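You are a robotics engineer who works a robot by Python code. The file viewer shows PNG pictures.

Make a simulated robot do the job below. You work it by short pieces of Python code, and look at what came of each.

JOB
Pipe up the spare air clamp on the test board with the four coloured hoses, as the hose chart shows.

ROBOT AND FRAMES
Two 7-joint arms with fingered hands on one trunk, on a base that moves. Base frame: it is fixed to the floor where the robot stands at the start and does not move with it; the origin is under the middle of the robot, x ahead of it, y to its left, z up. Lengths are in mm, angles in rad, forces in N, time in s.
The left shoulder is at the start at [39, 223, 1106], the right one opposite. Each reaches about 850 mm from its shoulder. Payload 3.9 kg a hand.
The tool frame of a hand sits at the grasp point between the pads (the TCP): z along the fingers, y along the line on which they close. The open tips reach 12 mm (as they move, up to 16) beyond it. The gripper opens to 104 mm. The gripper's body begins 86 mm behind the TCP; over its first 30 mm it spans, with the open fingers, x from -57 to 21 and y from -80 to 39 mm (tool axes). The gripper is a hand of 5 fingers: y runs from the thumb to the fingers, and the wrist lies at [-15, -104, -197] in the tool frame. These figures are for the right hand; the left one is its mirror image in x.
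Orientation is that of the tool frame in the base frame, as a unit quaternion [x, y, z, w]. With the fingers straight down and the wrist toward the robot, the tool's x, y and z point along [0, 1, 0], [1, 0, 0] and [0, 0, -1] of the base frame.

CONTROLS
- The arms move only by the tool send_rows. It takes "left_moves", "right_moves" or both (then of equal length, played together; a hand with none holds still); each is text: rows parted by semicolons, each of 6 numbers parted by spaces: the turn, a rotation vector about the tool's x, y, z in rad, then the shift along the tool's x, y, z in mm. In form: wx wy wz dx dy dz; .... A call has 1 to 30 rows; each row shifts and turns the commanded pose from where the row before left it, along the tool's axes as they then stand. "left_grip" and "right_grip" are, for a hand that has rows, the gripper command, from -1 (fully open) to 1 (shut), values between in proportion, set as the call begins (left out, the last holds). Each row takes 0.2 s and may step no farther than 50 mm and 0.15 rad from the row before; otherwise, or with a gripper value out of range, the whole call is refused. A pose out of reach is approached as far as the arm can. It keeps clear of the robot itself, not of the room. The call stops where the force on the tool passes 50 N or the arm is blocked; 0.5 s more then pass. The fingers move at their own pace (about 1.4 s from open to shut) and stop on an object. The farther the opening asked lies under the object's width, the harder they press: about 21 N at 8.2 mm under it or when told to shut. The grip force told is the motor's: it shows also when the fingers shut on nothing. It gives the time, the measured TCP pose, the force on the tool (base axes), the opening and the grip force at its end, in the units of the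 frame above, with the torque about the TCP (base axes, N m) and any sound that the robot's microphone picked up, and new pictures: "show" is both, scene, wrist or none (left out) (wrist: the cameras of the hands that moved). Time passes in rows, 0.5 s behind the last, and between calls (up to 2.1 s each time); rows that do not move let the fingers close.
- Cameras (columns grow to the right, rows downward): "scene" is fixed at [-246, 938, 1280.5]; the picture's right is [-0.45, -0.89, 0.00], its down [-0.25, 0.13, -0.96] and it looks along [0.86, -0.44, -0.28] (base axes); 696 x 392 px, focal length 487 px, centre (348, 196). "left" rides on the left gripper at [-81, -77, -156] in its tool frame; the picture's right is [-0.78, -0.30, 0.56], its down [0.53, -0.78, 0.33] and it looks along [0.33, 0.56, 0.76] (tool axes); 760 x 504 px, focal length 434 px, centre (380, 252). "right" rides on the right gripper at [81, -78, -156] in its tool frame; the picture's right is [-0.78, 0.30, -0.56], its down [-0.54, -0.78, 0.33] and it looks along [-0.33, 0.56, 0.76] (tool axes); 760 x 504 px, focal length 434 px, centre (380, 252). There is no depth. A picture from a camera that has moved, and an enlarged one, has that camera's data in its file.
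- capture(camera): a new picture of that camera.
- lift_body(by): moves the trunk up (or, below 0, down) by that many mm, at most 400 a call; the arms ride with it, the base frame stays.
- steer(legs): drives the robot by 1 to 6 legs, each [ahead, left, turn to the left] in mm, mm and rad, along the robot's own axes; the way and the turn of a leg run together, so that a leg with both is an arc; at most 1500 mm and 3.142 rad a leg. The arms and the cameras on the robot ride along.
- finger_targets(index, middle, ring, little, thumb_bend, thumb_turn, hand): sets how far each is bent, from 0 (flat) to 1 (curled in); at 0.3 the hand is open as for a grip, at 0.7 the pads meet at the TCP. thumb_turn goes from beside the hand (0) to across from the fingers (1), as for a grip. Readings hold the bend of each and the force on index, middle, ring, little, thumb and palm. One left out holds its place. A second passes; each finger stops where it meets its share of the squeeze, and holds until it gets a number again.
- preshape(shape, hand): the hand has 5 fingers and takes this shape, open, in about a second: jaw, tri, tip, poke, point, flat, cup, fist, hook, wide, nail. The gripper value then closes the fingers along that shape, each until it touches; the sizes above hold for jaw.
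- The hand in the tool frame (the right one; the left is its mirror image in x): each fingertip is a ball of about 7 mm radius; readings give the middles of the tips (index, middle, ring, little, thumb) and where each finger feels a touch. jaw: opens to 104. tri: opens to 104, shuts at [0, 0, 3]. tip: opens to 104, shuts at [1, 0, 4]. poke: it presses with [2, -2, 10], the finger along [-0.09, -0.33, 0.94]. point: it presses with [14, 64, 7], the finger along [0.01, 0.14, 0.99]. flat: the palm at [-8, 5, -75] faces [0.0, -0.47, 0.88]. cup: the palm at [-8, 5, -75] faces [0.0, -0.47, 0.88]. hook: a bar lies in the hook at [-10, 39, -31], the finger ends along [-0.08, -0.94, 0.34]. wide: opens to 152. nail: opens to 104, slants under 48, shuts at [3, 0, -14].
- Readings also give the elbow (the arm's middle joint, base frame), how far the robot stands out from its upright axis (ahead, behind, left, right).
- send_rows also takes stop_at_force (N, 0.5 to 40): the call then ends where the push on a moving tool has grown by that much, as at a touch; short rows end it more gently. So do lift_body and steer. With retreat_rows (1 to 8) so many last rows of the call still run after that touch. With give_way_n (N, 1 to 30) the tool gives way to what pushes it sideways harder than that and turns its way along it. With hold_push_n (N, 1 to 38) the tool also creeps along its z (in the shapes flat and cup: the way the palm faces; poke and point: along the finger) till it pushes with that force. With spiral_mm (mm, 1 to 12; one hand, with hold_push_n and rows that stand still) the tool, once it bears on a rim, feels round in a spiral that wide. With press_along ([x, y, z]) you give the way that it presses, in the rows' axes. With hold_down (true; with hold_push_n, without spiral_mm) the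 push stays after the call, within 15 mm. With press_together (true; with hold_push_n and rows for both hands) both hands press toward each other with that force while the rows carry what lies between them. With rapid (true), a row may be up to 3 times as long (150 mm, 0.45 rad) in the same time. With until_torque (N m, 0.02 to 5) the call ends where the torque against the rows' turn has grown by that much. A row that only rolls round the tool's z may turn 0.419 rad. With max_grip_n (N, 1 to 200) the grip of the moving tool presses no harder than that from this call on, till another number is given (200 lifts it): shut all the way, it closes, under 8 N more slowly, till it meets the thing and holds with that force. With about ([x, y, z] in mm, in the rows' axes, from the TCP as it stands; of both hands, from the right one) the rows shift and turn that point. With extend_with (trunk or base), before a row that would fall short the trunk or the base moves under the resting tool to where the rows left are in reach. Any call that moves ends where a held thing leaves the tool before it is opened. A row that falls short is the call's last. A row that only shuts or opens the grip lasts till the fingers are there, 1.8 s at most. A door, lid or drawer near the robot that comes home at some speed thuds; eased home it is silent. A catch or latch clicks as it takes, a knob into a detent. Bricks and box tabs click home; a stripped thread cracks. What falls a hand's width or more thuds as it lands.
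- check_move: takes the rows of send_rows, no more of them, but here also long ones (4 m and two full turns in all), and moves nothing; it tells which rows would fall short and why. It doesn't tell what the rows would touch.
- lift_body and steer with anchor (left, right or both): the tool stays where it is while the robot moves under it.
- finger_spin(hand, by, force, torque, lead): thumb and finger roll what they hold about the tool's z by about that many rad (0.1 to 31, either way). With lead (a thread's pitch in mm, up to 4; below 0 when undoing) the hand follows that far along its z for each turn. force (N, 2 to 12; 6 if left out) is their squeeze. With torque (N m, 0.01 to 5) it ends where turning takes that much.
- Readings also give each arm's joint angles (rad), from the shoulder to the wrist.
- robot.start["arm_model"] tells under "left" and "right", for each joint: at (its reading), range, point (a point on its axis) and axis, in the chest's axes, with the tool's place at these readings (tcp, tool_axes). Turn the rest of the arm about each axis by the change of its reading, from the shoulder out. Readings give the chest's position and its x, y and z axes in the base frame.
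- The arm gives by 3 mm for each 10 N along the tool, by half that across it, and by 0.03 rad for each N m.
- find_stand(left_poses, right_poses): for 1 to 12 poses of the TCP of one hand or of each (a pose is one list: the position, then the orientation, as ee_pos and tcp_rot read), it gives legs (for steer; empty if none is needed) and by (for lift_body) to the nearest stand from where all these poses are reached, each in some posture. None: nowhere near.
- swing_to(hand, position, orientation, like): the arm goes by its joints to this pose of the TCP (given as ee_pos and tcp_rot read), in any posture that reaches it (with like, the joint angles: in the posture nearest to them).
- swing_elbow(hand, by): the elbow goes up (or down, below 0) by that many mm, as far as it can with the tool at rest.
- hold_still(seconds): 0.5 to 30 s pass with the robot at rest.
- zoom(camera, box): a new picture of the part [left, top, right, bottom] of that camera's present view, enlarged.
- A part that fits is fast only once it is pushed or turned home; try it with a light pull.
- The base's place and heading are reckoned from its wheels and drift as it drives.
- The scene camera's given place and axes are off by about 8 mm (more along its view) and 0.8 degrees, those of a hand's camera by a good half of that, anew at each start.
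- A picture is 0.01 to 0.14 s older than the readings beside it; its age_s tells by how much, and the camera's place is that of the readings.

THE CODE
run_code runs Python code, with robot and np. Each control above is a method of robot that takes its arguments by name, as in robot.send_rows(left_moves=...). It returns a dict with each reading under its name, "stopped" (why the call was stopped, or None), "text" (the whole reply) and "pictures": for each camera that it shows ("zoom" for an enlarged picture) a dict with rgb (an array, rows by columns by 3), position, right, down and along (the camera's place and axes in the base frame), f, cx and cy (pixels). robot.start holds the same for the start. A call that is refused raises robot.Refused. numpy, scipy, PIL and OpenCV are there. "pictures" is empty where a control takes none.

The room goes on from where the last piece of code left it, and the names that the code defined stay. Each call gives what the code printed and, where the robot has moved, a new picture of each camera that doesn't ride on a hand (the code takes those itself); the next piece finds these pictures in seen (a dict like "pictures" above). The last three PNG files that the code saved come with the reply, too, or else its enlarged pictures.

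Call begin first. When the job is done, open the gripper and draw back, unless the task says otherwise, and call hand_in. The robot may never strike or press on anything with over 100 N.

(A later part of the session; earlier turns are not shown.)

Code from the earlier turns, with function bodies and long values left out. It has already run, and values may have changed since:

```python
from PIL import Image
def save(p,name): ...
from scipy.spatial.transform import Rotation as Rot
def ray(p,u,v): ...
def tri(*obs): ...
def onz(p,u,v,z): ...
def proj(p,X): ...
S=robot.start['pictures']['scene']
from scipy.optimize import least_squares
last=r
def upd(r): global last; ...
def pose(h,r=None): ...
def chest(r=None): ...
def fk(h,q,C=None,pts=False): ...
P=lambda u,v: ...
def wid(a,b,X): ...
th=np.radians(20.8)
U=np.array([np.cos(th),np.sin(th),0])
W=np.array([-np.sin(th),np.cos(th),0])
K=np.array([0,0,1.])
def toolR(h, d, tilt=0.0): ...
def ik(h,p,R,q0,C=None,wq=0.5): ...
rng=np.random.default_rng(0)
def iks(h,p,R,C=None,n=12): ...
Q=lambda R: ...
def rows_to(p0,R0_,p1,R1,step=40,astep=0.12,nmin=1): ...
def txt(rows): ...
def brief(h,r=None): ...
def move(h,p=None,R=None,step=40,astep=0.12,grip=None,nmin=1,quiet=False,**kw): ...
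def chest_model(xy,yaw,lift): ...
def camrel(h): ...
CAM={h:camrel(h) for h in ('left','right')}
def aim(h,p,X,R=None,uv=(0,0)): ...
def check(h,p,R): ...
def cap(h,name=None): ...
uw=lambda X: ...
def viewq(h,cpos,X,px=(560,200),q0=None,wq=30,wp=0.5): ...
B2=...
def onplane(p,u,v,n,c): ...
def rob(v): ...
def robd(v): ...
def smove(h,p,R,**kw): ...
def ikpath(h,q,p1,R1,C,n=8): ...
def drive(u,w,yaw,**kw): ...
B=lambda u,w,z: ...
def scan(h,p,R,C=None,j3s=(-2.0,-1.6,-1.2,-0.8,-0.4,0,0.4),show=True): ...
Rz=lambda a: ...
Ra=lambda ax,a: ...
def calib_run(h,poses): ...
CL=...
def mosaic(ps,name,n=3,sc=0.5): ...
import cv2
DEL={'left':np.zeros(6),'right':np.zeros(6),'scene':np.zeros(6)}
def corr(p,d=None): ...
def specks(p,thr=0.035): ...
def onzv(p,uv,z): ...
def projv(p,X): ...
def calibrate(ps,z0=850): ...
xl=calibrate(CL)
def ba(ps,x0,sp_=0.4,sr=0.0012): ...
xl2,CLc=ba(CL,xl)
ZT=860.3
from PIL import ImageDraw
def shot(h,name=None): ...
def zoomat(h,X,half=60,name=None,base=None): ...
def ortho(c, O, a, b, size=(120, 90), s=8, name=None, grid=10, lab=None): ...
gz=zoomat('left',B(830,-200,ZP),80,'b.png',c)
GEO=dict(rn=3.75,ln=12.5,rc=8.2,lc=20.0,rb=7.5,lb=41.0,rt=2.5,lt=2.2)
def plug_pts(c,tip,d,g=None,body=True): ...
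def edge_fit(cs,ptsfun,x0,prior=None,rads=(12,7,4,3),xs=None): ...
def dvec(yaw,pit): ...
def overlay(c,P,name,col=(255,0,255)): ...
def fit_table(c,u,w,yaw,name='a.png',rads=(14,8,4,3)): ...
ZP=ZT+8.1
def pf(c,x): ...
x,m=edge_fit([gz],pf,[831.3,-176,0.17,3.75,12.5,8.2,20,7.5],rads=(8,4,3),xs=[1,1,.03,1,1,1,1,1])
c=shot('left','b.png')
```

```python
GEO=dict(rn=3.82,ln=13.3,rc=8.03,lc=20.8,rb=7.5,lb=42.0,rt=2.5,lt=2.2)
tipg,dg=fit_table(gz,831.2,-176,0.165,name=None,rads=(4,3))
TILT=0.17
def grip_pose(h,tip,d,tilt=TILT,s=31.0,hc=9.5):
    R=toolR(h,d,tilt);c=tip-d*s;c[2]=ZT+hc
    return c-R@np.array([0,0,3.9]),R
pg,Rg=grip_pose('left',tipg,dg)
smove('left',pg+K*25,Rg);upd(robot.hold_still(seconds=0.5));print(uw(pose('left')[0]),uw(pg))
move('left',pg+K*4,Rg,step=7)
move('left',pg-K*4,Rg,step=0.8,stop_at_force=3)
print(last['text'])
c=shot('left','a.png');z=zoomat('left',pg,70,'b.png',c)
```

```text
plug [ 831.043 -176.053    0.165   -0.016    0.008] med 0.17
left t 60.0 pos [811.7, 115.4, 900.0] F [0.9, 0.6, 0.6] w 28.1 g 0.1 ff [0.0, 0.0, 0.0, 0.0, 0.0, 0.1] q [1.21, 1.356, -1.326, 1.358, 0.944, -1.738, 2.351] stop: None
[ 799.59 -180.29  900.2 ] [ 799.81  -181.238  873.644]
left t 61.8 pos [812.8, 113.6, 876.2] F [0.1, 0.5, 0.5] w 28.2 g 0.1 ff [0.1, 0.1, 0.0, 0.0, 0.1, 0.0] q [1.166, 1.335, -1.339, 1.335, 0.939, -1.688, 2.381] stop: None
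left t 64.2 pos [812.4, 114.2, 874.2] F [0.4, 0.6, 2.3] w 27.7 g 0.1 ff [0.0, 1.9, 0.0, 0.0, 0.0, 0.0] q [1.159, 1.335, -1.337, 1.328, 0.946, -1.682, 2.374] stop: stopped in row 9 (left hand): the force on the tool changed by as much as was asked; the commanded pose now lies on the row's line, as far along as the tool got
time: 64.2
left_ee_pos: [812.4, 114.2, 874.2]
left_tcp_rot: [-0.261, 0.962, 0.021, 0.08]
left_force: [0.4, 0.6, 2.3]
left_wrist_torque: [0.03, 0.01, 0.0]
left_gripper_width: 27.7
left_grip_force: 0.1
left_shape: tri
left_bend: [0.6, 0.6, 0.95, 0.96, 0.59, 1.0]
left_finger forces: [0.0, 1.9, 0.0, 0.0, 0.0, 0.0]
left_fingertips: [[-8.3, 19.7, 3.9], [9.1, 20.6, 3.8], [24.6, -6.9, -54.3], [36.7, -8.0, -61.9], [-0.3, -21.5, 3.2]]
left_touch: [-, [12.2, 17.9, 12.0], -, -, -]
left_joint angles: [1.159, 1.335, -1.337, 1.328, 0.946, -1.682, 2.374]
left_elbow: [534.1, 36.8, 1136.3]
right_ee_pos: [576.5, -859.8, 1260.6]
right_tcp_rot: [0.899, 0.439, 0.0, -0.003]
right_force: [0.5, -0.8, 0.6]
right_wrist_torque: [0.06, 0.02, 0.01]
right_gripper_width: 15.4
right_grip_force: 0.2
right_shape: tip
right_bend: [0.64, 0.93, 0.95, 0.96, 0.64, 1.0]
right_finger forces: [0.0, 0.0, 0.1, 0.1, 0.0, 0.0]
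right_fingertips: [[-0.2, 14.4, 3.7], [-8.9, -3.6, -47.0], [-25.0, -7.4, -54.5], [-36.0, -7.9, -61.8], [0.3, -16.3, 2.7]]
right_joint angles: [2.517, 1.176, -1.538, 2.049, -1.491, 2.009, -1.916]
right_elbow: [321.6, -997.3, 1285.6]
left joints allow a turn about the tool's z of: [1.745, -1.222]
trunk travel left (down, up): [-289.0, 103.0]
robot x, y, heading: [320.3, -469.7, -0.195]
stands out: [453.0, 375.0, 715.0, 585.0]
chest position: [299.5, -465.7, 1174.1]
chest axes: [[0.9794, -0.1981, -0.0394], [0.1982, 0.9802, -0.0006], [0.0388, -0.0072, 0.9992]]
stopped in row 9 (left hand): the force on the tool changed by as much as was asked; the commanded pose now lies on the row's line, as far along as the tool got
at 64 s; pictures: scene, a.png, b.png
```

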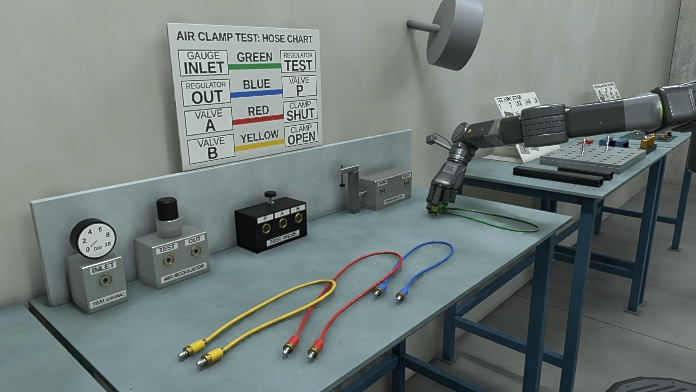

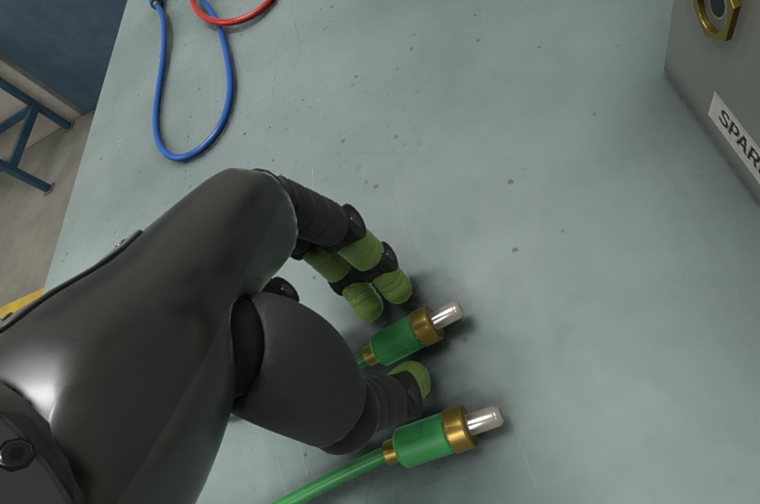

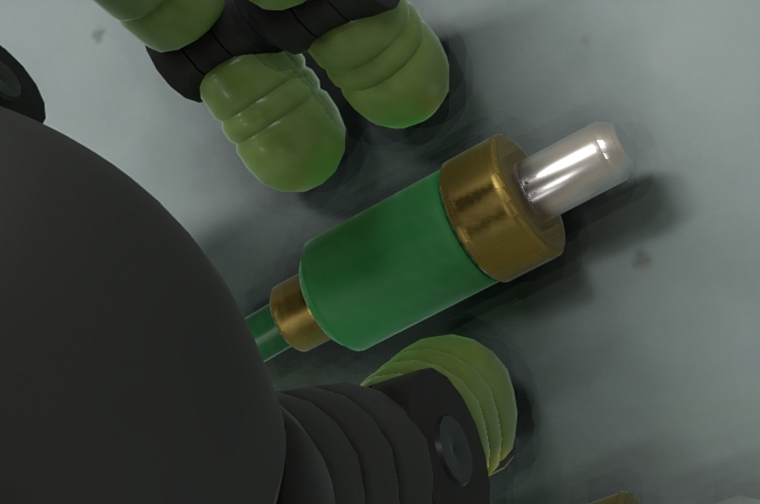

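```python
tipg,dg=fit_table(z,831.0,-176,0.165,name=None,rads=(14,8,4,3))
TILT=0.07
pg,Rg=grip_pose('left',tipg,dg,tilt=TILT,hc=8.7)
move('left',pg+K*3,Rg,astep=0.04)
move('left',pg-K*3,Rg,step=0.7,stop_at_force=3)
print(last['left_touch'])
r=upd(robot.send_rows(left_moves='0 0 0 0 0 0;0 0 0 0 0 0;0 0 0 0 0 0;0 0 0 0 0 0',left_grip=1));brief('left');print(last['left_touch'],last['left_fingertips'])
move('left',pose('left')[0]+K*25,step=5);print(last['left_touch'],last['left_fingertips'])
c=shot('left');z=zoomat('left',pose('left')[0]+dg*10,60,'b.png',c)
def fit_hand(h,z,name='a.png',x0=None,rads=(25,14,8,4,3),ysig=0.3):
    tp,tR=z['tp'],z['tR'];sg=1 if h=='right' else -1
    def td(x):
        d=np.array([sg*np.cos(x[3])*np.cos(x[4]),np.sin(x[3])*np.cos(x[4]),np.sin(x[4])]);return np.array(x[:3])+31*d,d
    def pf(c,x):
        t,d=td(x);return plug_pts(c,tp+tR@t,tR@d)
    ft=np.array(last[h+'_fingertips']);y0=((ft[0,1]+ft[1,1])/2+ft[4,1])/2
    x0=[0,y0,4.5,0,TILT] if x0 is None else x0
    x,m=edge_fit([z],pf,x0,prior=lambda x:[(x[1]-y0)/ysig*0.3],rads=rads,xs=[1,1,1,.03,.03])
    if name:overlay(z,pf(z,x)[0],name)
    t,d=td(x);print('in hand',x,'y0',round(y0,2),'med',round(m,2),'tip',t);return t,d,x
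tH,dH,xH=fit_hand('left',z)
```

```text
plug [ 829.931 -175.155    0.192    0.008    0.003] med 0.25
left t 65.9 pos [810.6, 115.3, 875.5] F [-0.3, -1.3, 0.1] w 28.0 g 0.1 ff [0.1, 0.1, 0.0, 0.0, 0.1, 0.0] q [1.185, 1.285, -1.328, 1.218, 0.977, -1.744, 2.278] stop: None
left t 68.0 pos [812.7, 114.5, 871.9] F [-0.1, 0.0, 1.2] w 27.7 g 0.0 ff [0.0, 0.5, 0.1, 0.0, 0.1, 0.0] q [1.18, 1.279, -1.326, 1.211, 0.976, -1.74, 2.276] stop: stopped in row 8 (left hand): the force on the tool changed by as much as was asked; the commanded pose now lies on the row's line, as far along as the tool got
[None, [11.8, 18.2, 11.6], None, None, None]
left t 69.9 pos [812.4, 114.3, 871.6] F [-0.3, 0.2, 0.8] w 9.3 g 20.8 ff [10.3, 8.9, 0.1, 0.0, 19.0, 0.0] q [1.18, 1.279, -1.326, 1.213, 0.976, -1.74, 2.279] stop: None
[[-9.1, 5.2, 3.5], [10.3, 5.5, 3.2], None, None, [-1.1, -8.8, 2.7]] [[-7.8, 8.5, 3.1], [9.7, 10.4, 2.8], [25.1, -6.9, -62.8], [36.0, -6.8, -68.5], [-0.4, -14.5, 1.3]]
left t 71.3 pos [811.3, 113.6, 896.7] F [-0.4, 0.6, -0.9] w 8.8 g 20.4 ff [10.4, 9.1, 0.0, 0.1, 19.3, 0.1] q [1.216, 1.3, -1.302, 1.244, 0.965, -1.798, 2.255] stop: None
[[-8.7, 4.4, 4.0], [10.2, 5.4, 3.0], None, None, [-0.6, -8.7, 2.6]] [[-7.8, 8.5, 3.1], [9.7, 10.4, 2.8], [25.0, -5.6, -65.0], [36.9, -4.7, -70.2], [-0.4, -14.5, 1.3]]
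in hand [ 2.569 -0.806  6.365  0.124  0.322] y0 -2.53 med 0.0 tip [-26.615   2.818  16.173]
at 72 s; pictures: scene, b.png, a.png
```

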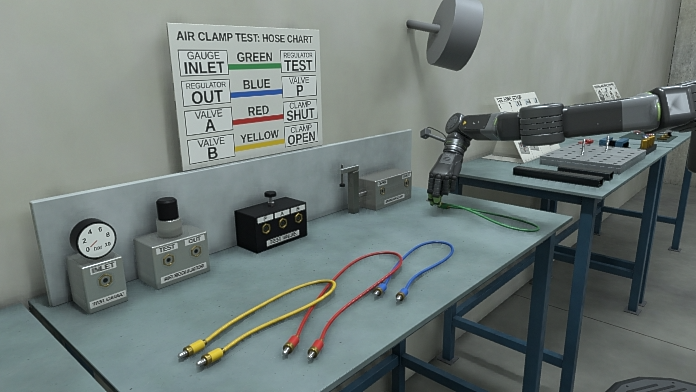

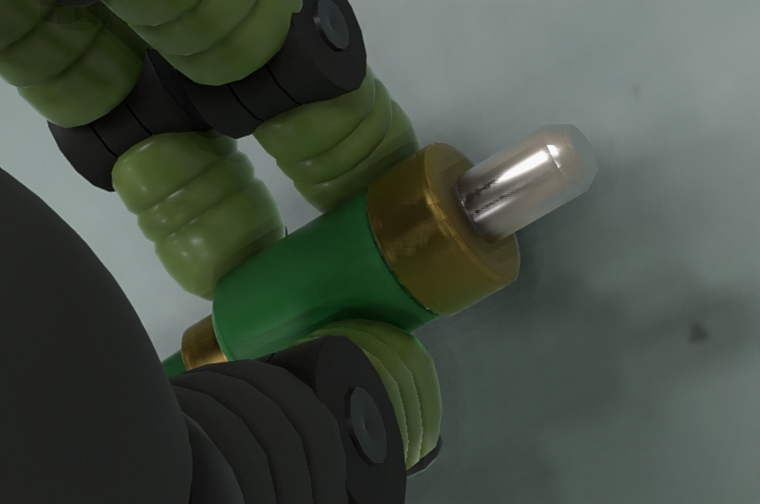

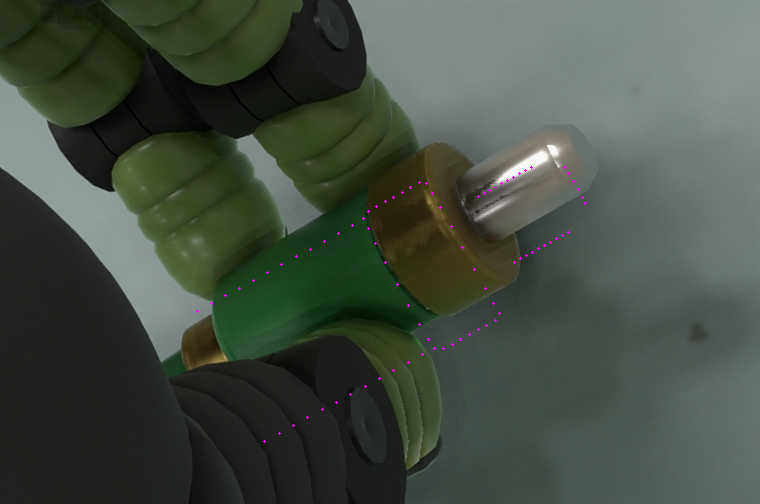

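```python
def edge_score_fn(c,sig=2.0):
    im=cv2.GaussianBlur(c['rgb'].astype('f4'),(0,0),sig);gx=cv2.Sobel(im,-1,1,0)/8;gy=cv2.Sobel(im,-1,0,1)/8
    def sc(P,T):
        uv=projv(c,P);t=projv(c,P+0.01*T)-uv;t/=np.linalg.norm(t,axis=1)[:,None]
        i=np.clip(uv[:,1].astype(int),0,im.shape[0]-1);j=np.clip(uv[:,0].astype(int),0,im.shape[1]-1)
        gn=np.linalg.norm(-t[:,1:]*gx[i,j]+t[:,:1]*gy[i,j],axis=1);gt=np.linalg.norm(t[:,:1]*gx[i,j]+t[:,1:]*gy[i,j],axis=1)
        return np.tanh(np.maximum(gn-1.5*gt,0)*sig/8).mean()
    return sc
def coarse(c,pf,x0,sig,n=1500):
    best=np.array(x0,float);sig=np.array(sig,float)
    for bl,k,m in ((5,1,n),(3,.35,n//3),(2,.12,n//4)):
        sc=edge_score_fn(c,bl);X=np.vstack([best,best+rng.normal(size=(m,len(best)))*sig*k]);S_=[sc(*pf(c,x)) for x in X];best=X[int(np.argmax(S_))]
    return best,max(S_)
def fit_hand(h,z,name='a.png',x0=None,ysig=0.3):
    tp,tR=z['tp'],z['tR'];sg=1 if h=='right' else -1
    def td(x):
        d=np.array([sg*np.cos(x[3])*np.cos(x[4]),np.sin(x[3])*np.cos(x[4]),np.sin(x[4])]);return np.array(x[:3])+31*d,d
    def pf(c,x):
        t,d=td(x);return plug_pts(c,tp+tR@t,tR@d)
    tc=last.get(h+'_touch');y0=-1.9
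    if tc and tc[0] and tc[1] and tc[4]: y0=((tc[0][1]+tc[1][1])/2+tc[4][1])/2
    x0=np.array([0,y0,3.3,0,TILT]) if x0 is None else x0
    x,s=coarse(z,pf,x0,[1.5,0,1.5,0,0.08])
    x,m=edge_fit([z],pf,x,prior=lambda x:[(x[1]-y0)/ysig,(x[3]+0.02)/0.03],rads=(8,5,3,3),xs=[1,1,1,.03,.03])
    if name:overlay(z,pf(z,x)[0],name)
    t,d=td(x);print('in hand',x,'y0',round(y0,2),'score',round(s,2),'med',round(m,2),'tip',t);return t,d,x
tH,dH,xH=fit_hand('left',z)
fit_hand('left',z,None,ysig=5)
```

```text
in hand [-2.713 -1.369  0.061  0.037  0.048] y0 -1.9 score 0.29 med 0.08 tip [-33.656  -0.237   1.559]
in hand [0.173 0.488 5.062 0.002 0.134] y0 -1.9 score 0.21 med 0.0 tip [-30.548   0.563   9.209]
at 72 s; pictures: a.png
```

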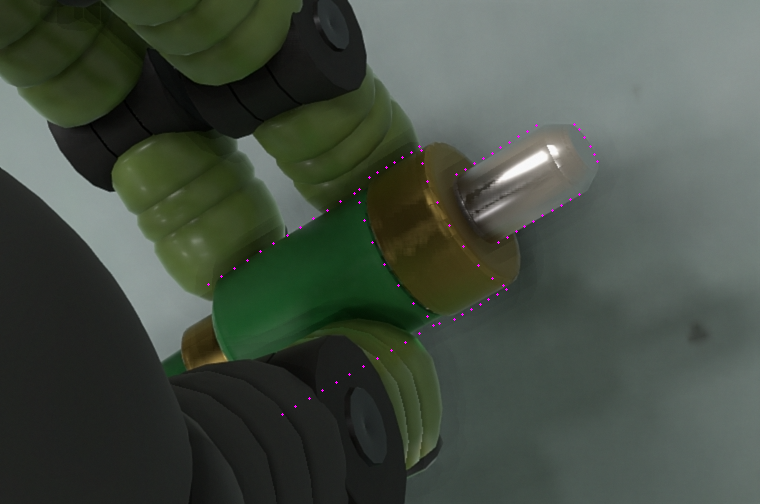

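```python
upd(robot.hold_still(seconds=1.0));upd(robot.hold_still(seconds=0.5))
for h in ('left','right'): print(camrel(h)[0],CAM[h][0])
upd(robot.hold_still(seconds=0.5))
for h in ('left','right'): CAM[h]=camrel(h);print(CAM[h])
def tag(p,h):
    p['h']=h
    if h!='scene':
        Rc=Rot.from_matrix(np.column_stack([p['right'],p['down'],p['along']])).as_matrix();p['tR']=Rc@Rot.from_matrix(CAM[h][1]).as_matrix().T;p['tp']=p['position']-p['tR']@CAM[h][0]
    return p
def cap(h,name=None):
    p=tag(robot.capture(camera=h)['pictures'][h],h)
    if name:save(p,name)
    return p
def zoomat(h,X,half=60,name=None,base=None):
    base=base or shot(h);u,v=proj(base,X);W_,H_=(696,392) if h=='scene' else (760,504)
    hw=half*W_/H_
    u=np.clip(u,hw,W_-hw);v=np.clip(v,half,H_-half)
    p=tag(robot.zoom(camera=h,box=[int(u-hw),int(v-half),int(u+hw),int(v+half)])['pictures']['zoom'],h)
    if name:save(p,name)
    return corr(p)
def fit_hand(h,z,name='a.png',x0=None,ysig=2.0,sig=(1.5,0.7,1.5,0.02,0.08)):
    tp,tR=z['tp'],z['tR'];sg=1 if h=='right' else -1
    def td(x):
        d=np.array([sg*np.cos(x[3])*np.cos(x[4]),np.sin(x[3])*np.cos(x[4]),np.sin(x[4])]);return np.array(x[:3])+31*d,d
    def pf(c,x):
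        t,d=td(x);return plug_pts(c,tp+tR@t,tR@d)
    y0=-1.0
    x0=np.array([0,y0,3.0,0,TILT]) if x0 is None else x0
    res=[]
    for k in range(3):
        x,s=coarse(z,pf,x0,sig,n=900)
        x,m=edge_fit([z],pf,x,prior=lambda x:[(x[1]-y0)/ysig,(x[3])/0.05],rads=(8,5,4,3),xs=[1,1,1,.03,.03])
        res.append((edge_score_fn(z,1.5)(*pf(z,x)),x,m))
    s,x,m=max(res,key=lambda a:a[0])
    if name:overlay(z,pf(z,x)[0],name)
    t,d=td(x);print('in hand',x,'scores',[round(a[0],2) for a in res],'med',round(m,2),'tip',t);return t,d,x
z=zoomat('left',pose('left')[0]+dg*10,60)
tH,dH,xH=fit_hand('left',z);print(last['left_touch'])
```

```text
[ -80.941  -75.703 -155.599] [ -80.4  -77.3 -155.4]
[  81.198  -78.008 -154.946] [  82.621  -77.621 -156.274]
(array([ -80.993,  -75.618, -155.596]), array([[-0.777,  0.534,  0.332],
       [-0.296, -0.777,  0.556],
       [ 0.555,  0.333,  0.762]]))
(array([  81.119,  -77.947, -154.947]), array([[-0.777, -0.533, -0.334],
       [ 0.294, -0.778,  0.556],
       [-0.556,  0.334,  0.761]]))
in hand [-1.093  1.881  6.774 -0.058 -0.074] scores [np.float64(0.53), np.float64(0.52), np.float64(0.52)] med 0.09 tip [-31.956   0.091   4.478]
[[-8.3, 6.1, 4.3], [10.4, 6.0, 4.2], None, None, [0.2, -9.0, 3.2]]
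at 76 s; pictures: scene, a.png
```

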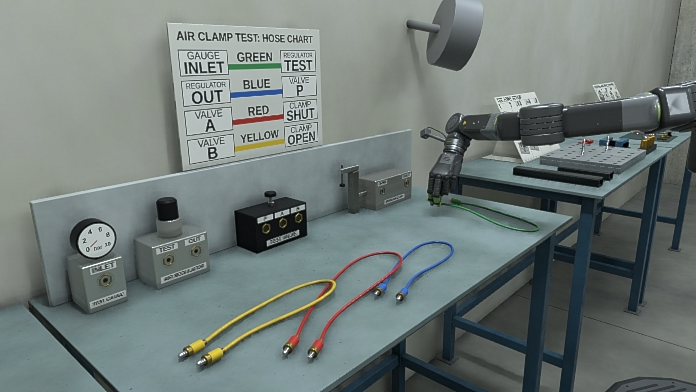

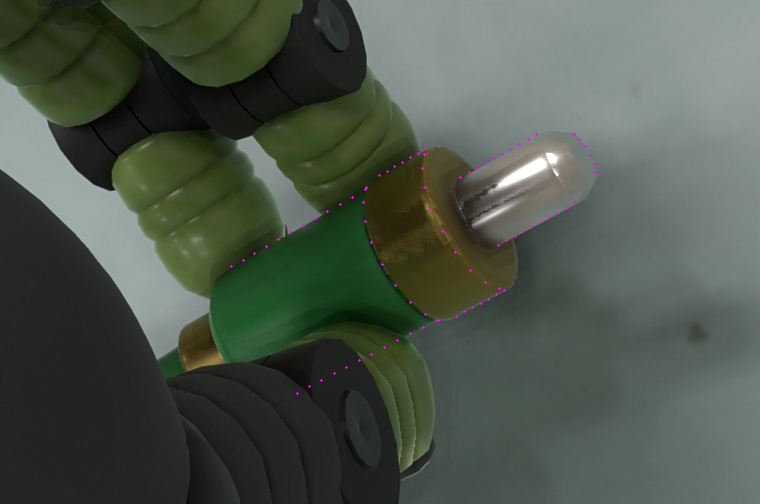

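```python
CAM['left']=(np.array([-81,-77.5,-155.7]),CAM['left'][1]);CAM['right']=(np.array([81,-77.5,-155.7]),CAM['right'][1])
s=shot('scene');sz=zoomat('scene',pose('left')[0],33,'a.png',s)
print(proj(sz,pose('left')[0]))
```

```text
[351.405 200.119]
at 77 s; pictures: a.png
```

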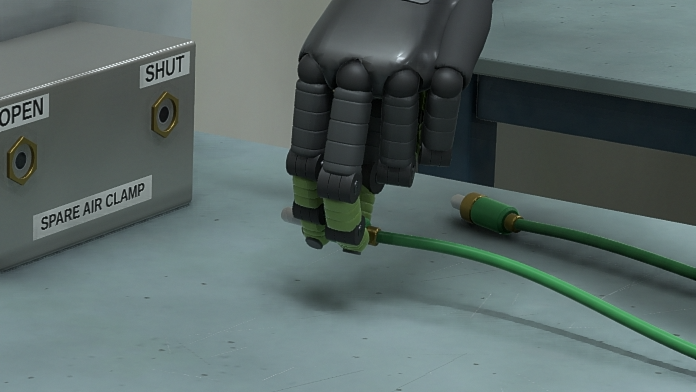

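```python
tp,tR=pose('left')
for pit in (-0.05,0,0.05,0.1,0.15):
    d=dvec(0.19,pit);a=proj(sz,tp+d*31);b=proj(sz,tp-d*17);print(pit,(b-a).round(1),(b-a)[1]/(b-a)[0])
print(23/95)
# board heights from the scene camera
for n,(u,v,uu) in dict(boardtopL=(31,203,1020),boardtopR=(408,131,1020),chartBL=(183,171,1050),chartBR=(324,146,1050),chartTL=(167,23,1090),gaugetop=(90,218,975),knob=(166,198,990),button=(270,191,990),bracket=(350,166,975)).items():
    print(n,uw(onplane(S,u,v,U,uu)).round(0))
print('board foot',uw(onz(S,49,307,860)),uw(onz(S,87,315,860)),uw(onz(S,72,304,860)))
mosaic([CL[3],CL[4]],'a.png',n=2,sc=1)
```

```text
-0.05 [95.5  9.8] 0.10258790362699997
0 [95.4 14.6] 0.15359905472945715
0.05 [95.  19.5] 0.2048870698469262
0.1 [94.4 24.2] 0.2567138316292849
0.15 [93.6 28.9] 0.3093522348949234
0.24210526315789474
boardtopL [1020.  743. 1044.]
boardtopR [1020. -339. 1045.]
chartBL [1050.  447. 1043.]
chartBR [1050.   18. 1040.]
chartTL [1090.  429. 1345.]
gaugetop [ 975.  670. 1009.]
knob [ 990.  521. 1010.]
button [990. 262. 971.]
bracket [975.  -6. 990.]
board foot [1000.398  749.668  860.   ] [922.642 715.986 860.   ] [982.172 718.762 860.   ]
at 77 s; pictures: a.png
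```

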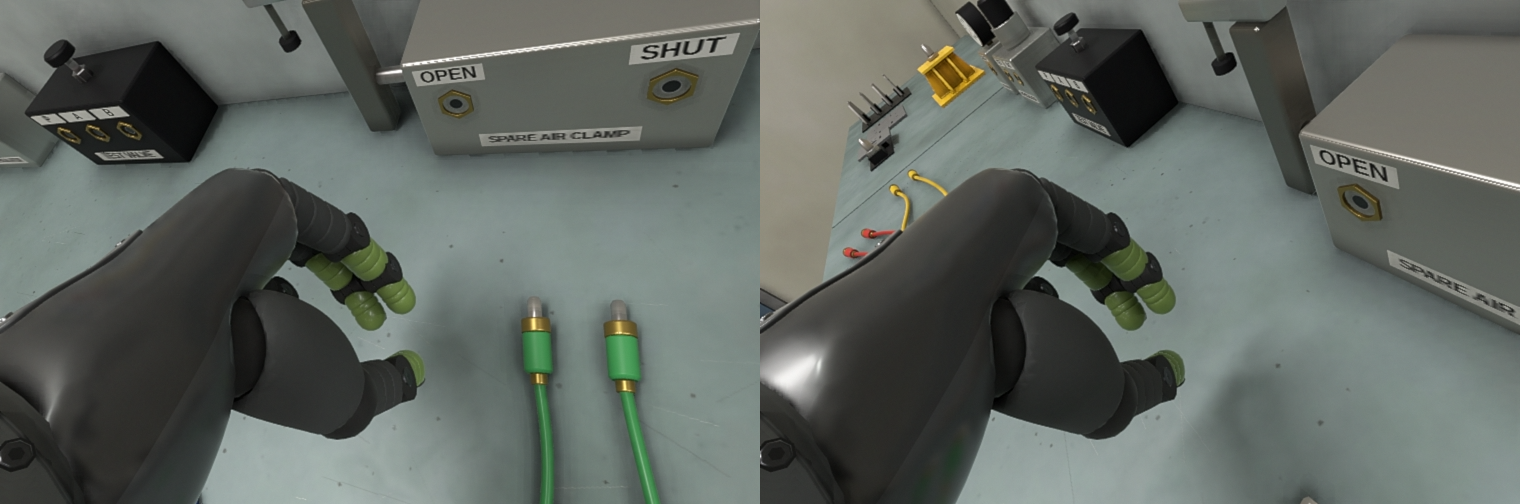

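```python
def darkblob(c,uv,r=7):
    g=c['rgb'].astype(float).mean(2);u,v=uv
    for i in range(4):
        yy,xx=np.mgrid[int(v)-r:int(v)+r+1,int(u)-r:int(u)+r+1];pt=g[yy,xx];m=((xx+.5-u)**2+(yy+.5-v)**2<r*r)
        t=(pt[m].min()+np.percentile(pt[m],80))/2;w=np.clip((t-pt)/10+.5,0,1)*m
        u,v=((xx+.5)*w).sum()/w.sum(),((yy+.5)*w).sum()/w.sum()
    return u,v
oo=[(CLc[3],*darkblob(CLc[3],(457,102),6)),(CLc[4],*darkblob(CLc[4],(601,201),8)),(CLc[1],*darkblob(CLc[1],(660,123),7)),(CLc[0],*darkblob(CLc[0],(611,186),4))]
print([o[1:] for o in oo]);OPEN,e=tri(*oo);print(uw(OPEN),e)
oo=[(CLc[3],*darkblob(CLc[3],(671,86),9)),(CLc[2],*darkblob(CLc[2],(641,189),9)),(CLc[5],*darkblob(CLc[5],(740,269),6))]
print([o[1:] for o in oo]);SHUT,e=tri(*oo);print(uw(SHUT),e)
print('B',uw(tri((CLc[3],128,130),(CLc[4],327,100))[0]))
for u,v in [(436,155),(716,148),(190,162),(217,106),(350,94),(372,130),(398,129)]: print(u,v,uw(onz(CLc[3],u,v,ZT)).round(1))
for u,v in [(575,248),(369,147),(419,103),(528,188)]: print(u,v,uw(onz(CLc[4],u,v,ZT)).round(1))
print('block top',uw(onplane(CLc[3],403,66,U,uw(OPEN)[0])))
```

```text
[(np.float64(456.08398050231335), np.float64(103.78461665565102)), (np.float64(600.3824024698288), np.float64(202.14047151277018)), (np.float64(656.912155745489), np.float64(125.79123140234249)), (np.float64(611.026649746193), np.float64(186.0318235064428))]
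[ 946.038 -120.972  915.174] [0.2, 0.2, 0.1, 0.3]
[(np.float64(671.5061042075431), np.float64(86.33191628515372)), (np.float64(639.3159863218636), np.float64(190.43973071169054)), (np.float64(739.9447839371453), np.float64(268.80510694020074))]
[ 944.316 -239.826  914.951] [0.2, 0.3, 0.5]
B [950.847 205.186 918.463]
436 155 [948.9 -92.7 860.3]
716 148 [ 945.  -271.9  860.3]
190 162 [953.8 179.3 860.3]
217 106 [1032.   180.9  860.3]
350 94 [1026.8    7.9  860.3]
372 130 [979.6 -28.2 860.3]
398 129 [978.6 -53.2 860.3]
575 248 [947.7 -92.8 860.3]
369 147 [954.8 179.2 860.3]
419 103 [1030.5  177.9  860.3]
528 188 [976.2 -29.8 860.3]
block top [946.038 -95.38  949.988]
at 77 s; pictures: none, as the robot has not moved
```

```python
def setth(t):
    global th,U,W
    th=t;U=np.array([np.cos(th),np.sin(th),0]);W=np.array([-np.sin(th),np.cos(th),0])
setth(0.343);print(uw(OPEN),uw(SHUT),uw(pose('left')[0]))
x,y,a=last['robot x, y, heading'];print(uw(np.array([x,y,0])),a-th)
p=uw(pose('left')[0])
move('left',B(835,p[1]+40,980),toolR('left',dvec(0.3,0),0.15),step=15)
drive(150,-300,a-th)
```

```text
[ 948.271 -102.002  915.174] [ 948.93  -220.866  914.951] [ 802.408 -165.714  896.5  ]
[ 143.676 -550.061    0.   ] -0.538
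left t 78.8 pos [828.9, 163.6, 979.3] F [-0.6, -0.2, -0.4] w 8.7 g 21.6 ff [10.9, 9.6, 0.0, 0.0, 20.3, 0.1] q [1.381, 1.276, -1.223, 1.065, 0.82, -1.883, 2.112] stop: None
base [ 148. -302.    0.] -0.542 None [477.0, 375.0, 758.0, 583.0]
at 81 s; pictures: scene
```

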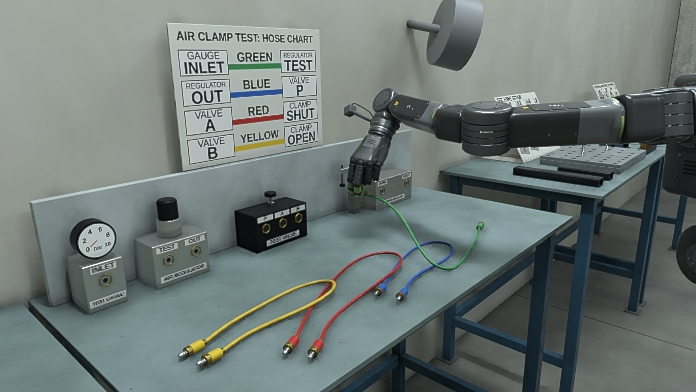

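```python
z=robot.zoom(camera='scene',box=[340,170,540,300]);save(z['pictures']['zoom'],'a.png')
c=shot('left','b.png')
```

```text
at 84 s; pictures: a.png, b.png
```

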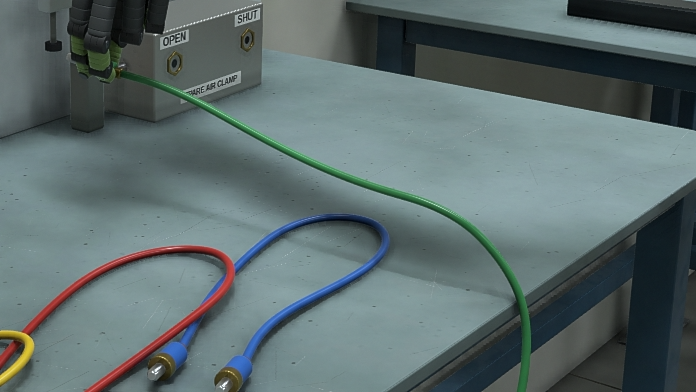

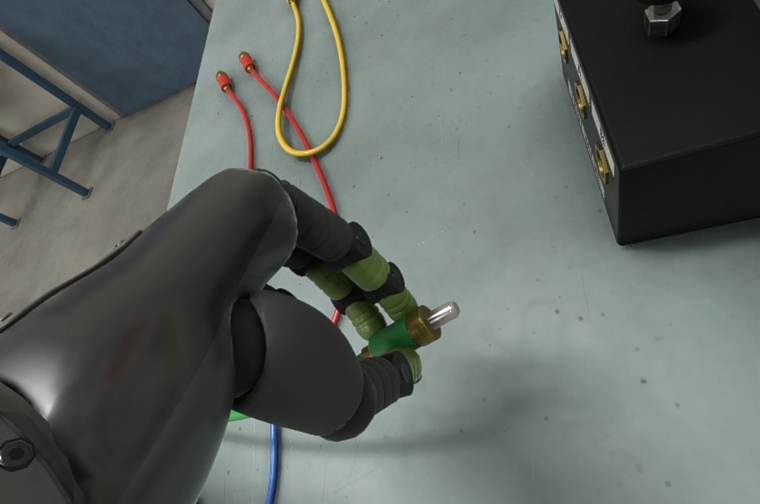

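```python
upd(robot.hold_still(seconds=2));brief('left');print(last['left_touch'])
z=robot.zoom(camera='scene',box=[330,160,696,392]);save(z['pictures']['zoom'],'a.png')
```

```text
left t 88.3 pos [750.8, 401.5, 980.6] F [-0.7, -1.0, 0.2] w 8.7 g 21.3 ff [10.6, 10.1, 0.0, 0.0, 20.3, 0.1] q [1.381, 1.278, -1.223, 1.066, 0.824, -1.883, 2.112] stop: None
[[-8.1, 5.5, 3.6], [10.9, 6.4, 3.0], None, None, [0.7, -9.2, 3.1]]
at 89 s; pictures: scene, a.png
```

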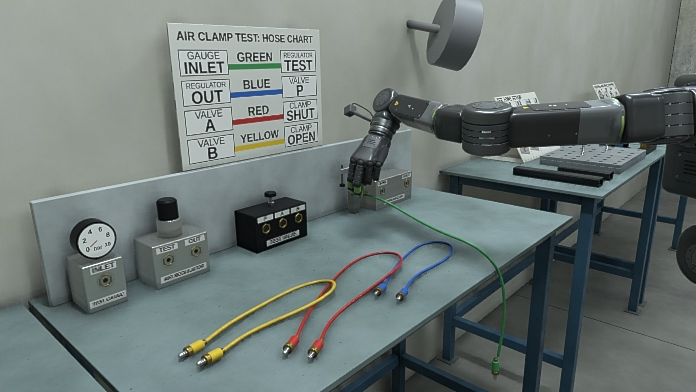

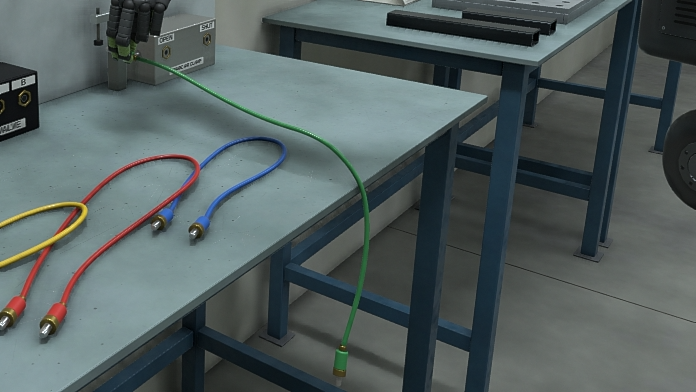

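```python
for u,v in [(600,430),(500,500),(760,232),(745,118)]: print(uw(onz(B2,u,v,0)).round(0))
for u,v in [(619,245),(602,162),(581,98)]: print(uw(onz(c,u,v,ZT)).round(1),uw(onz(c,u,v,915)).round(1))
print('edge',uw(onz(c,213,2,ZT)),uw(onz(c,168,205,ZT)))
print('red tips',uw(onz(c,222,75,ZP)),uw(onz(c,245,56,ZP)))
x,y,a=last['robot x, y, heading']
drive(30,-302,a-th)
upd(robot.hold_still(seconds=2))
```

```text
[-1330. -1069.     0.]
[-1166.  -326.     0.]
[-1152. -3552.     0.]
[ -223. -3388.     0.]
[949.9 200.4 860.3] [943.2 176.3 915. ]
[955.4 265.1 860.3] [947.7 228.7 915. ]
[955.4 326.9 860.3] [947.7 278.7 915. ]
edge [497.155 762.844 860.3  ] [503.852 368.714 860.3  ]
red tips [562.614 551.256 868.4  ] [599.026 567.518 868.4  ]
base [  30. -298.    0.] -0.54 None [477.0, 374.0, 757.0, 584.0]
at 95 s; pictures: scene
```

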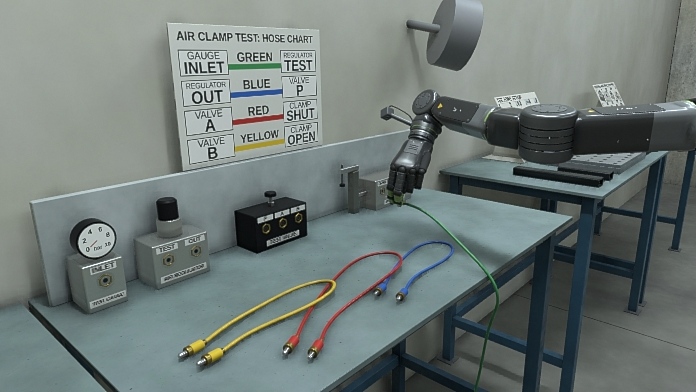

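```python
r=upd(robot.lift_body(by=70));brief('left')
drive(-110,-298,a-th)
upd(robot.hold_still(seconds=2));print(uw(pose('left')[0]))
```

```text
left t 98.9 pos [640.0, 362.8, 1050.9] F [-0.6, -1.4, -0.2] w 8.5 g 20.5 ff [11.9, 9.1, 0.0, 0.1, 20.9, 0.0] q [0.958, 1.105, -0.471, 1.016, 0.363, -1.993, 1.906] stop: None
base [-112. -298.    0.] -0.538 None [481.0, 327.0, 757.0, 583.0]
[ 582.982  128.521 1051.   ]
at 103 s; pictures: scene
```

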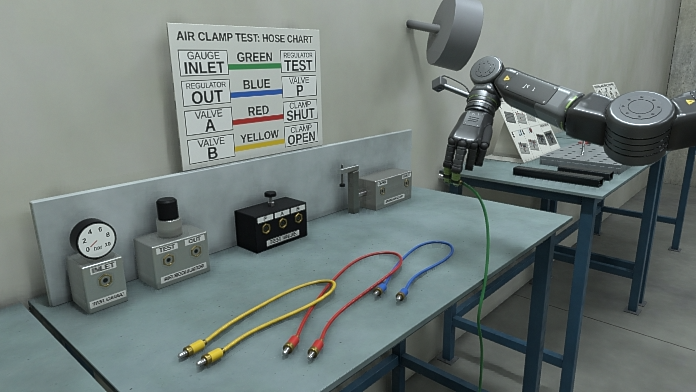

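```python
r=upd(robot.swing_elbow(hand='left',by=70));brief('left')
drive(-170,-298,a-th)
s=shot('scene');print(uw(pose('left')[0]))
drive(-170,300,a-th)
upd(robot.hold_still(seconds=3));print(uw(pose('left')[0]))
c=shot('left','b.png')
```

```text
left t 107.4 pos [505.6, 317.3, 1050.5] F [-0.2, -0.3, -0.8] w 8.4 g 21.3 ff [12.0, 9.3, 0.1, 0.1, 21.2, 0.1] q [1.433, 1.248, -1.368, 1.014, 0.874, -1.84, 2.129] stop: None
base [-167. -298.    0.] -0.542 None [475.0, 325.0, 756.0, 585.0]
[ 524.123  128.728 1051.7  ]
base [-166.  295.    0.] -0.538 None [476.0, 325.0, 758.0, 583.0]
[ 526.813  721.131 1050.6  ]
at 117 s; pictures: scene, b.png
```

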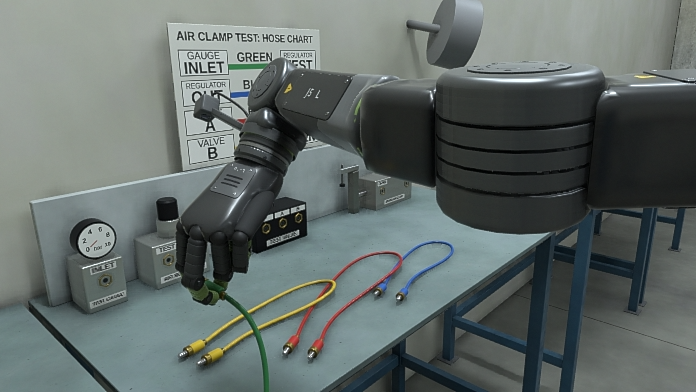

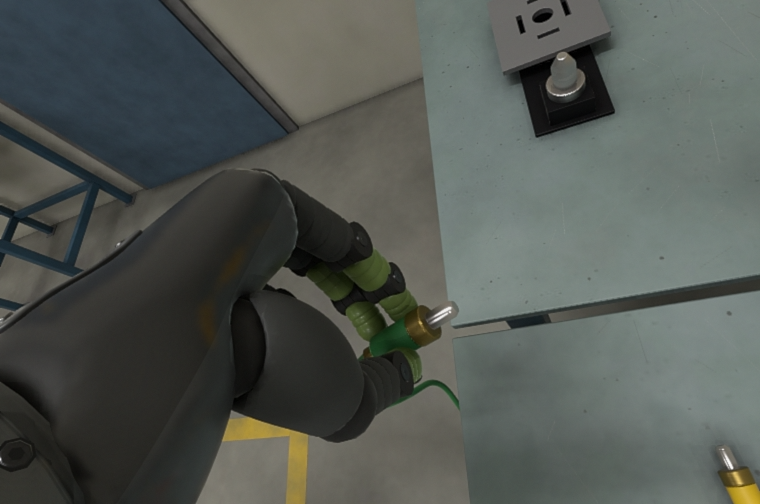

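```python
for n,(u,v) in dict(corner=(453,338),left=(758,290),front=(470,500),ytip=(724,447)).items(): print(n,uw(onz(c,u,v,ZT if n!='ytip' else ZP)).round(1))
for z_ in (700,600,550,500): print(uw(onz(c,430,383,z_)).round(0),uw(onz(c,458,405,z_)).round(0))
print(pose('left')[1].T@U)
```

```text
corner [502.7 774.2 860.3]
left [716.9 775.2 860.3]
front [502.4 653.2 860.3]
ytip [665.2 680.4 868.4]
[424. 770. 700.] [456. 742. 700.]
[389. 789. 600.] [428. 755. 600.]
[372. 799. 550.] [414. 762. 550.]
[355. 809. 500.] [400. 769. 500.]
[-0.943 -0.297  0.148]
at 117 s; pictures: none, as the robot has not moved
```

```python
p=uw(pose('left')[0])
move('left',B(p[0],712,1040),toolR('left',dvec(0.05,0),0.12),step=10,astep=0.04)
drive(0,295,a-th)
upd(robot.hold_still(seconds=1));print(uw(pose('left')[0]))
c=shot('left','b.png')
```

```text
left t 120.9 pos [256.4, 848.1, 1040.8] F [0.3, 0.1, -1.3] w 8.5 g 21.0 ff [12.0, 9.3, 0.0, 0.0, 21.7, 0.0] q [1.395, 1.319, -1.367, 1.157, 0.883, -1.74, 1.983] stop: None
base [ -2. 298.   0.] -0.538 None [455.0, 325.0, 753.0, 584.0]
[ 690.408  713.891 1040.3  ]
at 125 s; pictures: scene, b.png
```

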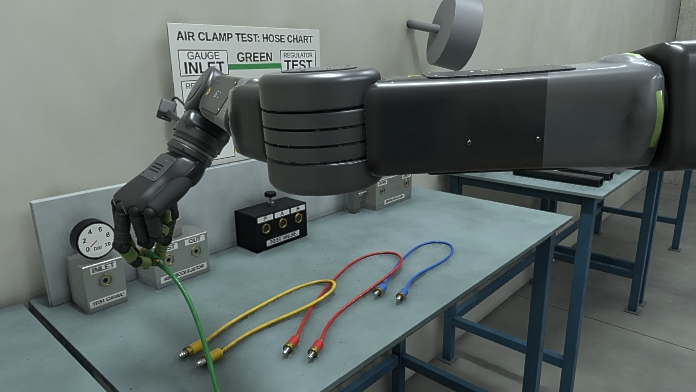

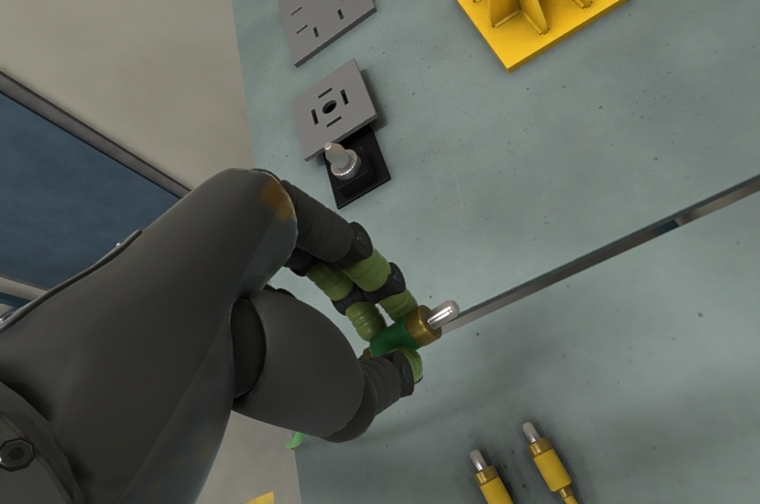

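```python
move('left',B(650,712,1010),toolR('left',dvec(0.0,0),0.15),step=10,astep=0.04)
drive(200,298,a-th)
r=upd(robot.lift_body(by=-60));brief('left');print(r['chest position'],uw(pose('left')[0]))
smove('left',B(860,700,935),toolR('left',dvec(0.0,0),0.15),step=10,astep=0.04)
upd(robot.hold_still(seconds=1));print(uw(pose('left')[0]))
c=shot('left','b.png')
```

```text
left t 129.3 pos [371.9, 888.3, 1011.0] F [-0.3, 0.4, -0.9] w 8.4 g 21.6 ff [12.0, 9.5, 0.0, 0.1, 21.4, 0.0] q [1.288, 1.47, -1.391, 1.435, 0.929, -1.674, 2.126] stop: None
base [195. 295.   0.] -0.545 None [407.0, 325.0, 732.0, 584.0]
left t 133.2 pos [560.0, 953.9, 952.0] F [-0.3, -0.7, 0.0] w 8.4 g 21.1 ff [11.9, 9.9, 0.1, 0.1, 21.5, 0.0] q [0.745, 1.464, -0.754, 1.463, 0.862, -1.724, 2.091] stop: None
[64.3, 349.9, 1188.3] [848.19 710.   952.  ]
left t 134.5 pos [575.2, 946.5, 933.9] F [-0.4, -0.8, -0.6] w 8.4 g 21.2 ff [11.9, 10.0, 0.0, 0.1, 21.6, 0.0] q [0.759, 1.393, -0.761, 1.405, 0.81, -1.723, 2.086] stop: None
[859.861 698.08  933.9  ]
at 136 s; pictures: scene, b.png
```

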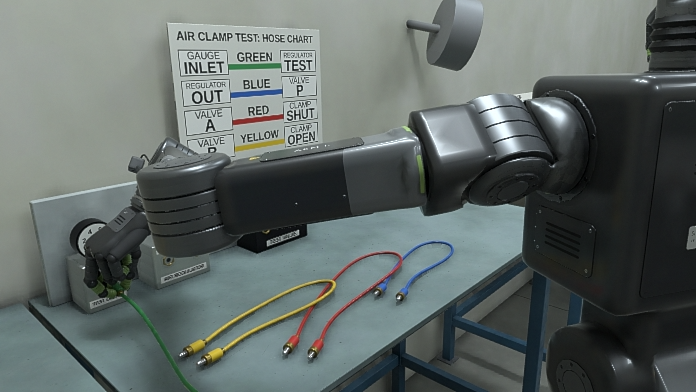

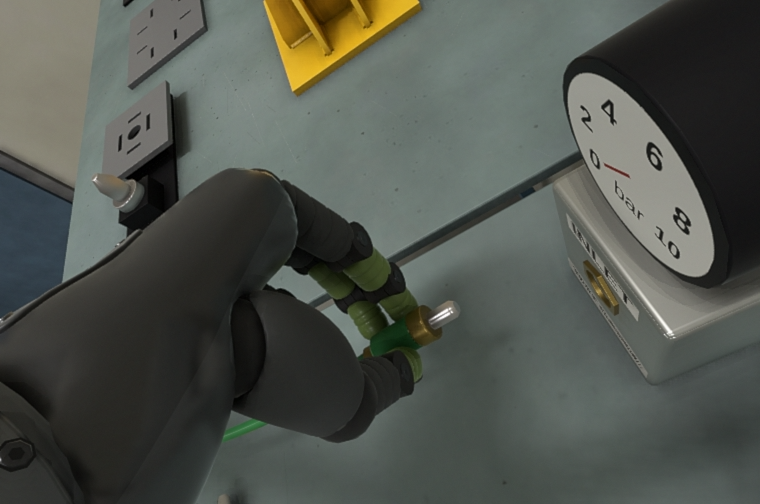

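```python
def view(h,p,R,X,half=60):
    if smove(h,p,R,step=15,astep=0.06,quiet=True) is None: return None
    upd(robot.hold_still(seconds=0.8));c=shot(h);return c,zoomat(h,X,half,None,c)
V=[view('left',B(820,712,935),toolR('left',dvec(-0.15,0),0.35),B(952,700,915)),
   view('left',B(800,690,925),toolR('left',dvec(-0.7,0),0.3),B(952,700,915)),
   view('left',B(830,730,930),Ra(U,-0.35)@toolR('left',dvec(-0.2,0),0.45),B(952,700,915))]
V=[v for v in V if v];brief('left')
mosaic([v[0] for v in V],'a.png',n=3,sc=0.7);mosaic([v[1] for v in V],'b.png',n=3,sc=0.7)
```

```text
left t 149.0 pos [536.5, 967.7, 929.4] F [-1.2, -0.6, -0.5] w 8.1 g 21.1 ff [11.3, 10.1, 0.1, 0.0, 21.4, 0.1] q [0.604, 1.897, -1.121, 1.653, 1.253, -0.73, 2.295] stop: None
at 149 s; pictures: scene, a.png, b.png
```

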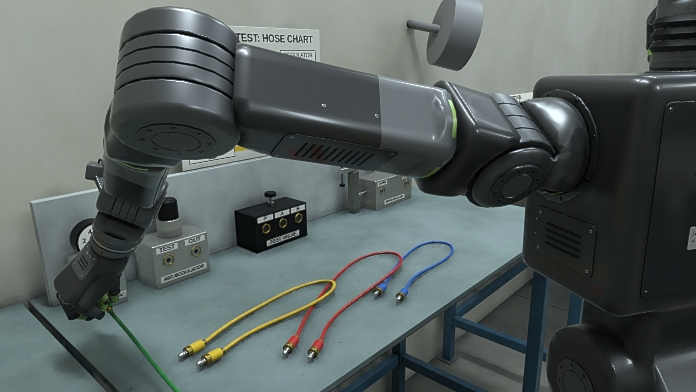

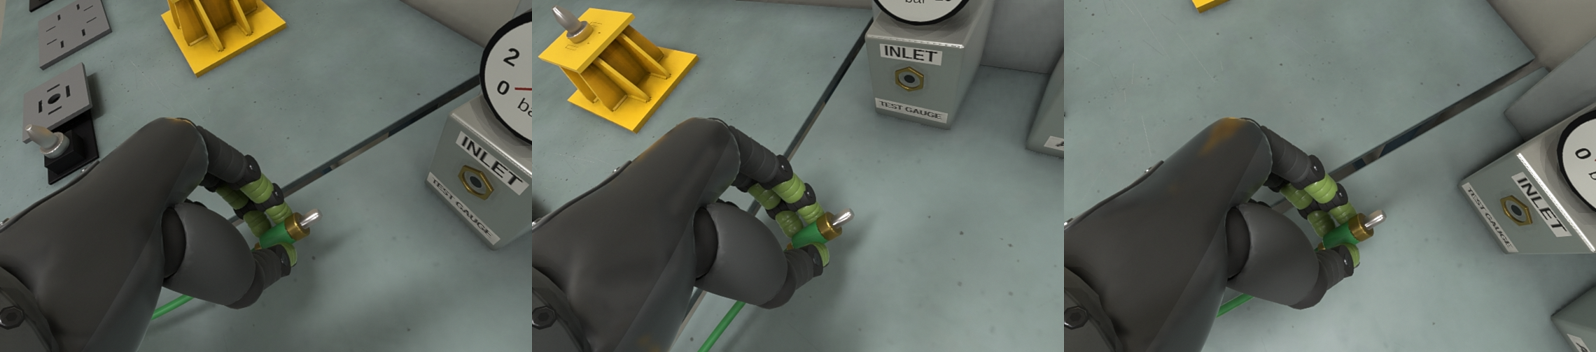

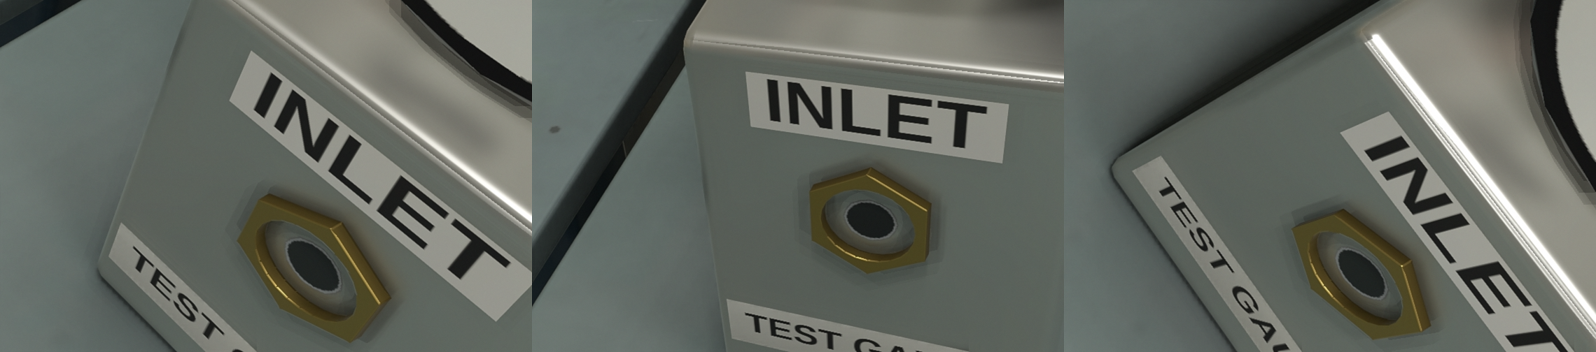

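```python
def circ_pts(C,r,n=32):
    a=np.linspace(0,2*np.pi,n,endpoint=False)[:,None];return C+r*(np.cos(a)*W+np.sin(a)*K),-np.sin(a)*W+np.cos(a)*K
def port_px(z,uv,r=4.3,name=None):
    # hole centre in one zoomed picture, from a rough pixel
    X=onz(z,uv[0],uv[1],915.);u0=X@U
    pf=lambda c,x: circ_pts(B(u0,x[0],x[1]),x[2])
    x,s=coarse(z,pf,[X@W,915.,r],[0.8,0.8,0],n=400)
    x,m=edge_fit([z],pf,x,rads=(4,3))
    if name: overlay(z,pf(z,x)[0],name)
    C=B(u0,x[0],x[1]);print('port',uw(C),'r',round(x[2],2),'med',round(m,2));return proj(z,C)
px=[port_px(v[1],uv) for v,uv in zip(V,[(313/.7,265/.7),((870-532)/.7,220/.7),((1362-1064)/.7,273/.7)])]
INLET,e=tri(*[(v[1],*q) for v,q in zip(V,px)]);print(uw(INLET),e)
print('gauge 0',uw(tri((c,595,160),(V[0][0],503/.7,88/.7),(V[2][0],(1585-1064)/.7,157/.7))[0]))
print('block base',uw(onz(V[1][0],(869-532)/.7,117/.7,ZT)),uw(onz(V[1][0],(949-532)/.7,128/.7,ZT)),uw(onz(V[1][0],(1030-532)/.7,150/.7,ZT)))
print('board foot',uw(onz(V[1][0],(985-532)/.7,66/.7,ZT)),uw(onz(V[1][0],(1050-532)/.7,76/.7,ZT)))
# calibrate the scene camera on the ports
print(uw(onz(S,106,280,915)),uw(onz(S,408,183,915)))
```

```text
port [946.216 685.352 914.684] r 4.32 med 0.24
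port [944.851 683.313 914.752] r 4.27 med 0.2
port [946.275 685.081 914.621] r 4.32 med 0.25
[947.468 684.962 912.381] [0.9, 0.7, 0.3]
gauge 0 [954.256 701.264 977.944]
block base [940.089 721.043 860.3  ] [949.913 650.379 860.3  ] [948.098 590.234 860.3  ]
board foot [1026.315  645.224  860.3  ] [1025.639  595.104  860.3  ]
[899.993 699.11  915.   ] [ 920.54  -182.648  915.   ]
at 149 s; pictures: none, as the robot has not moved
```

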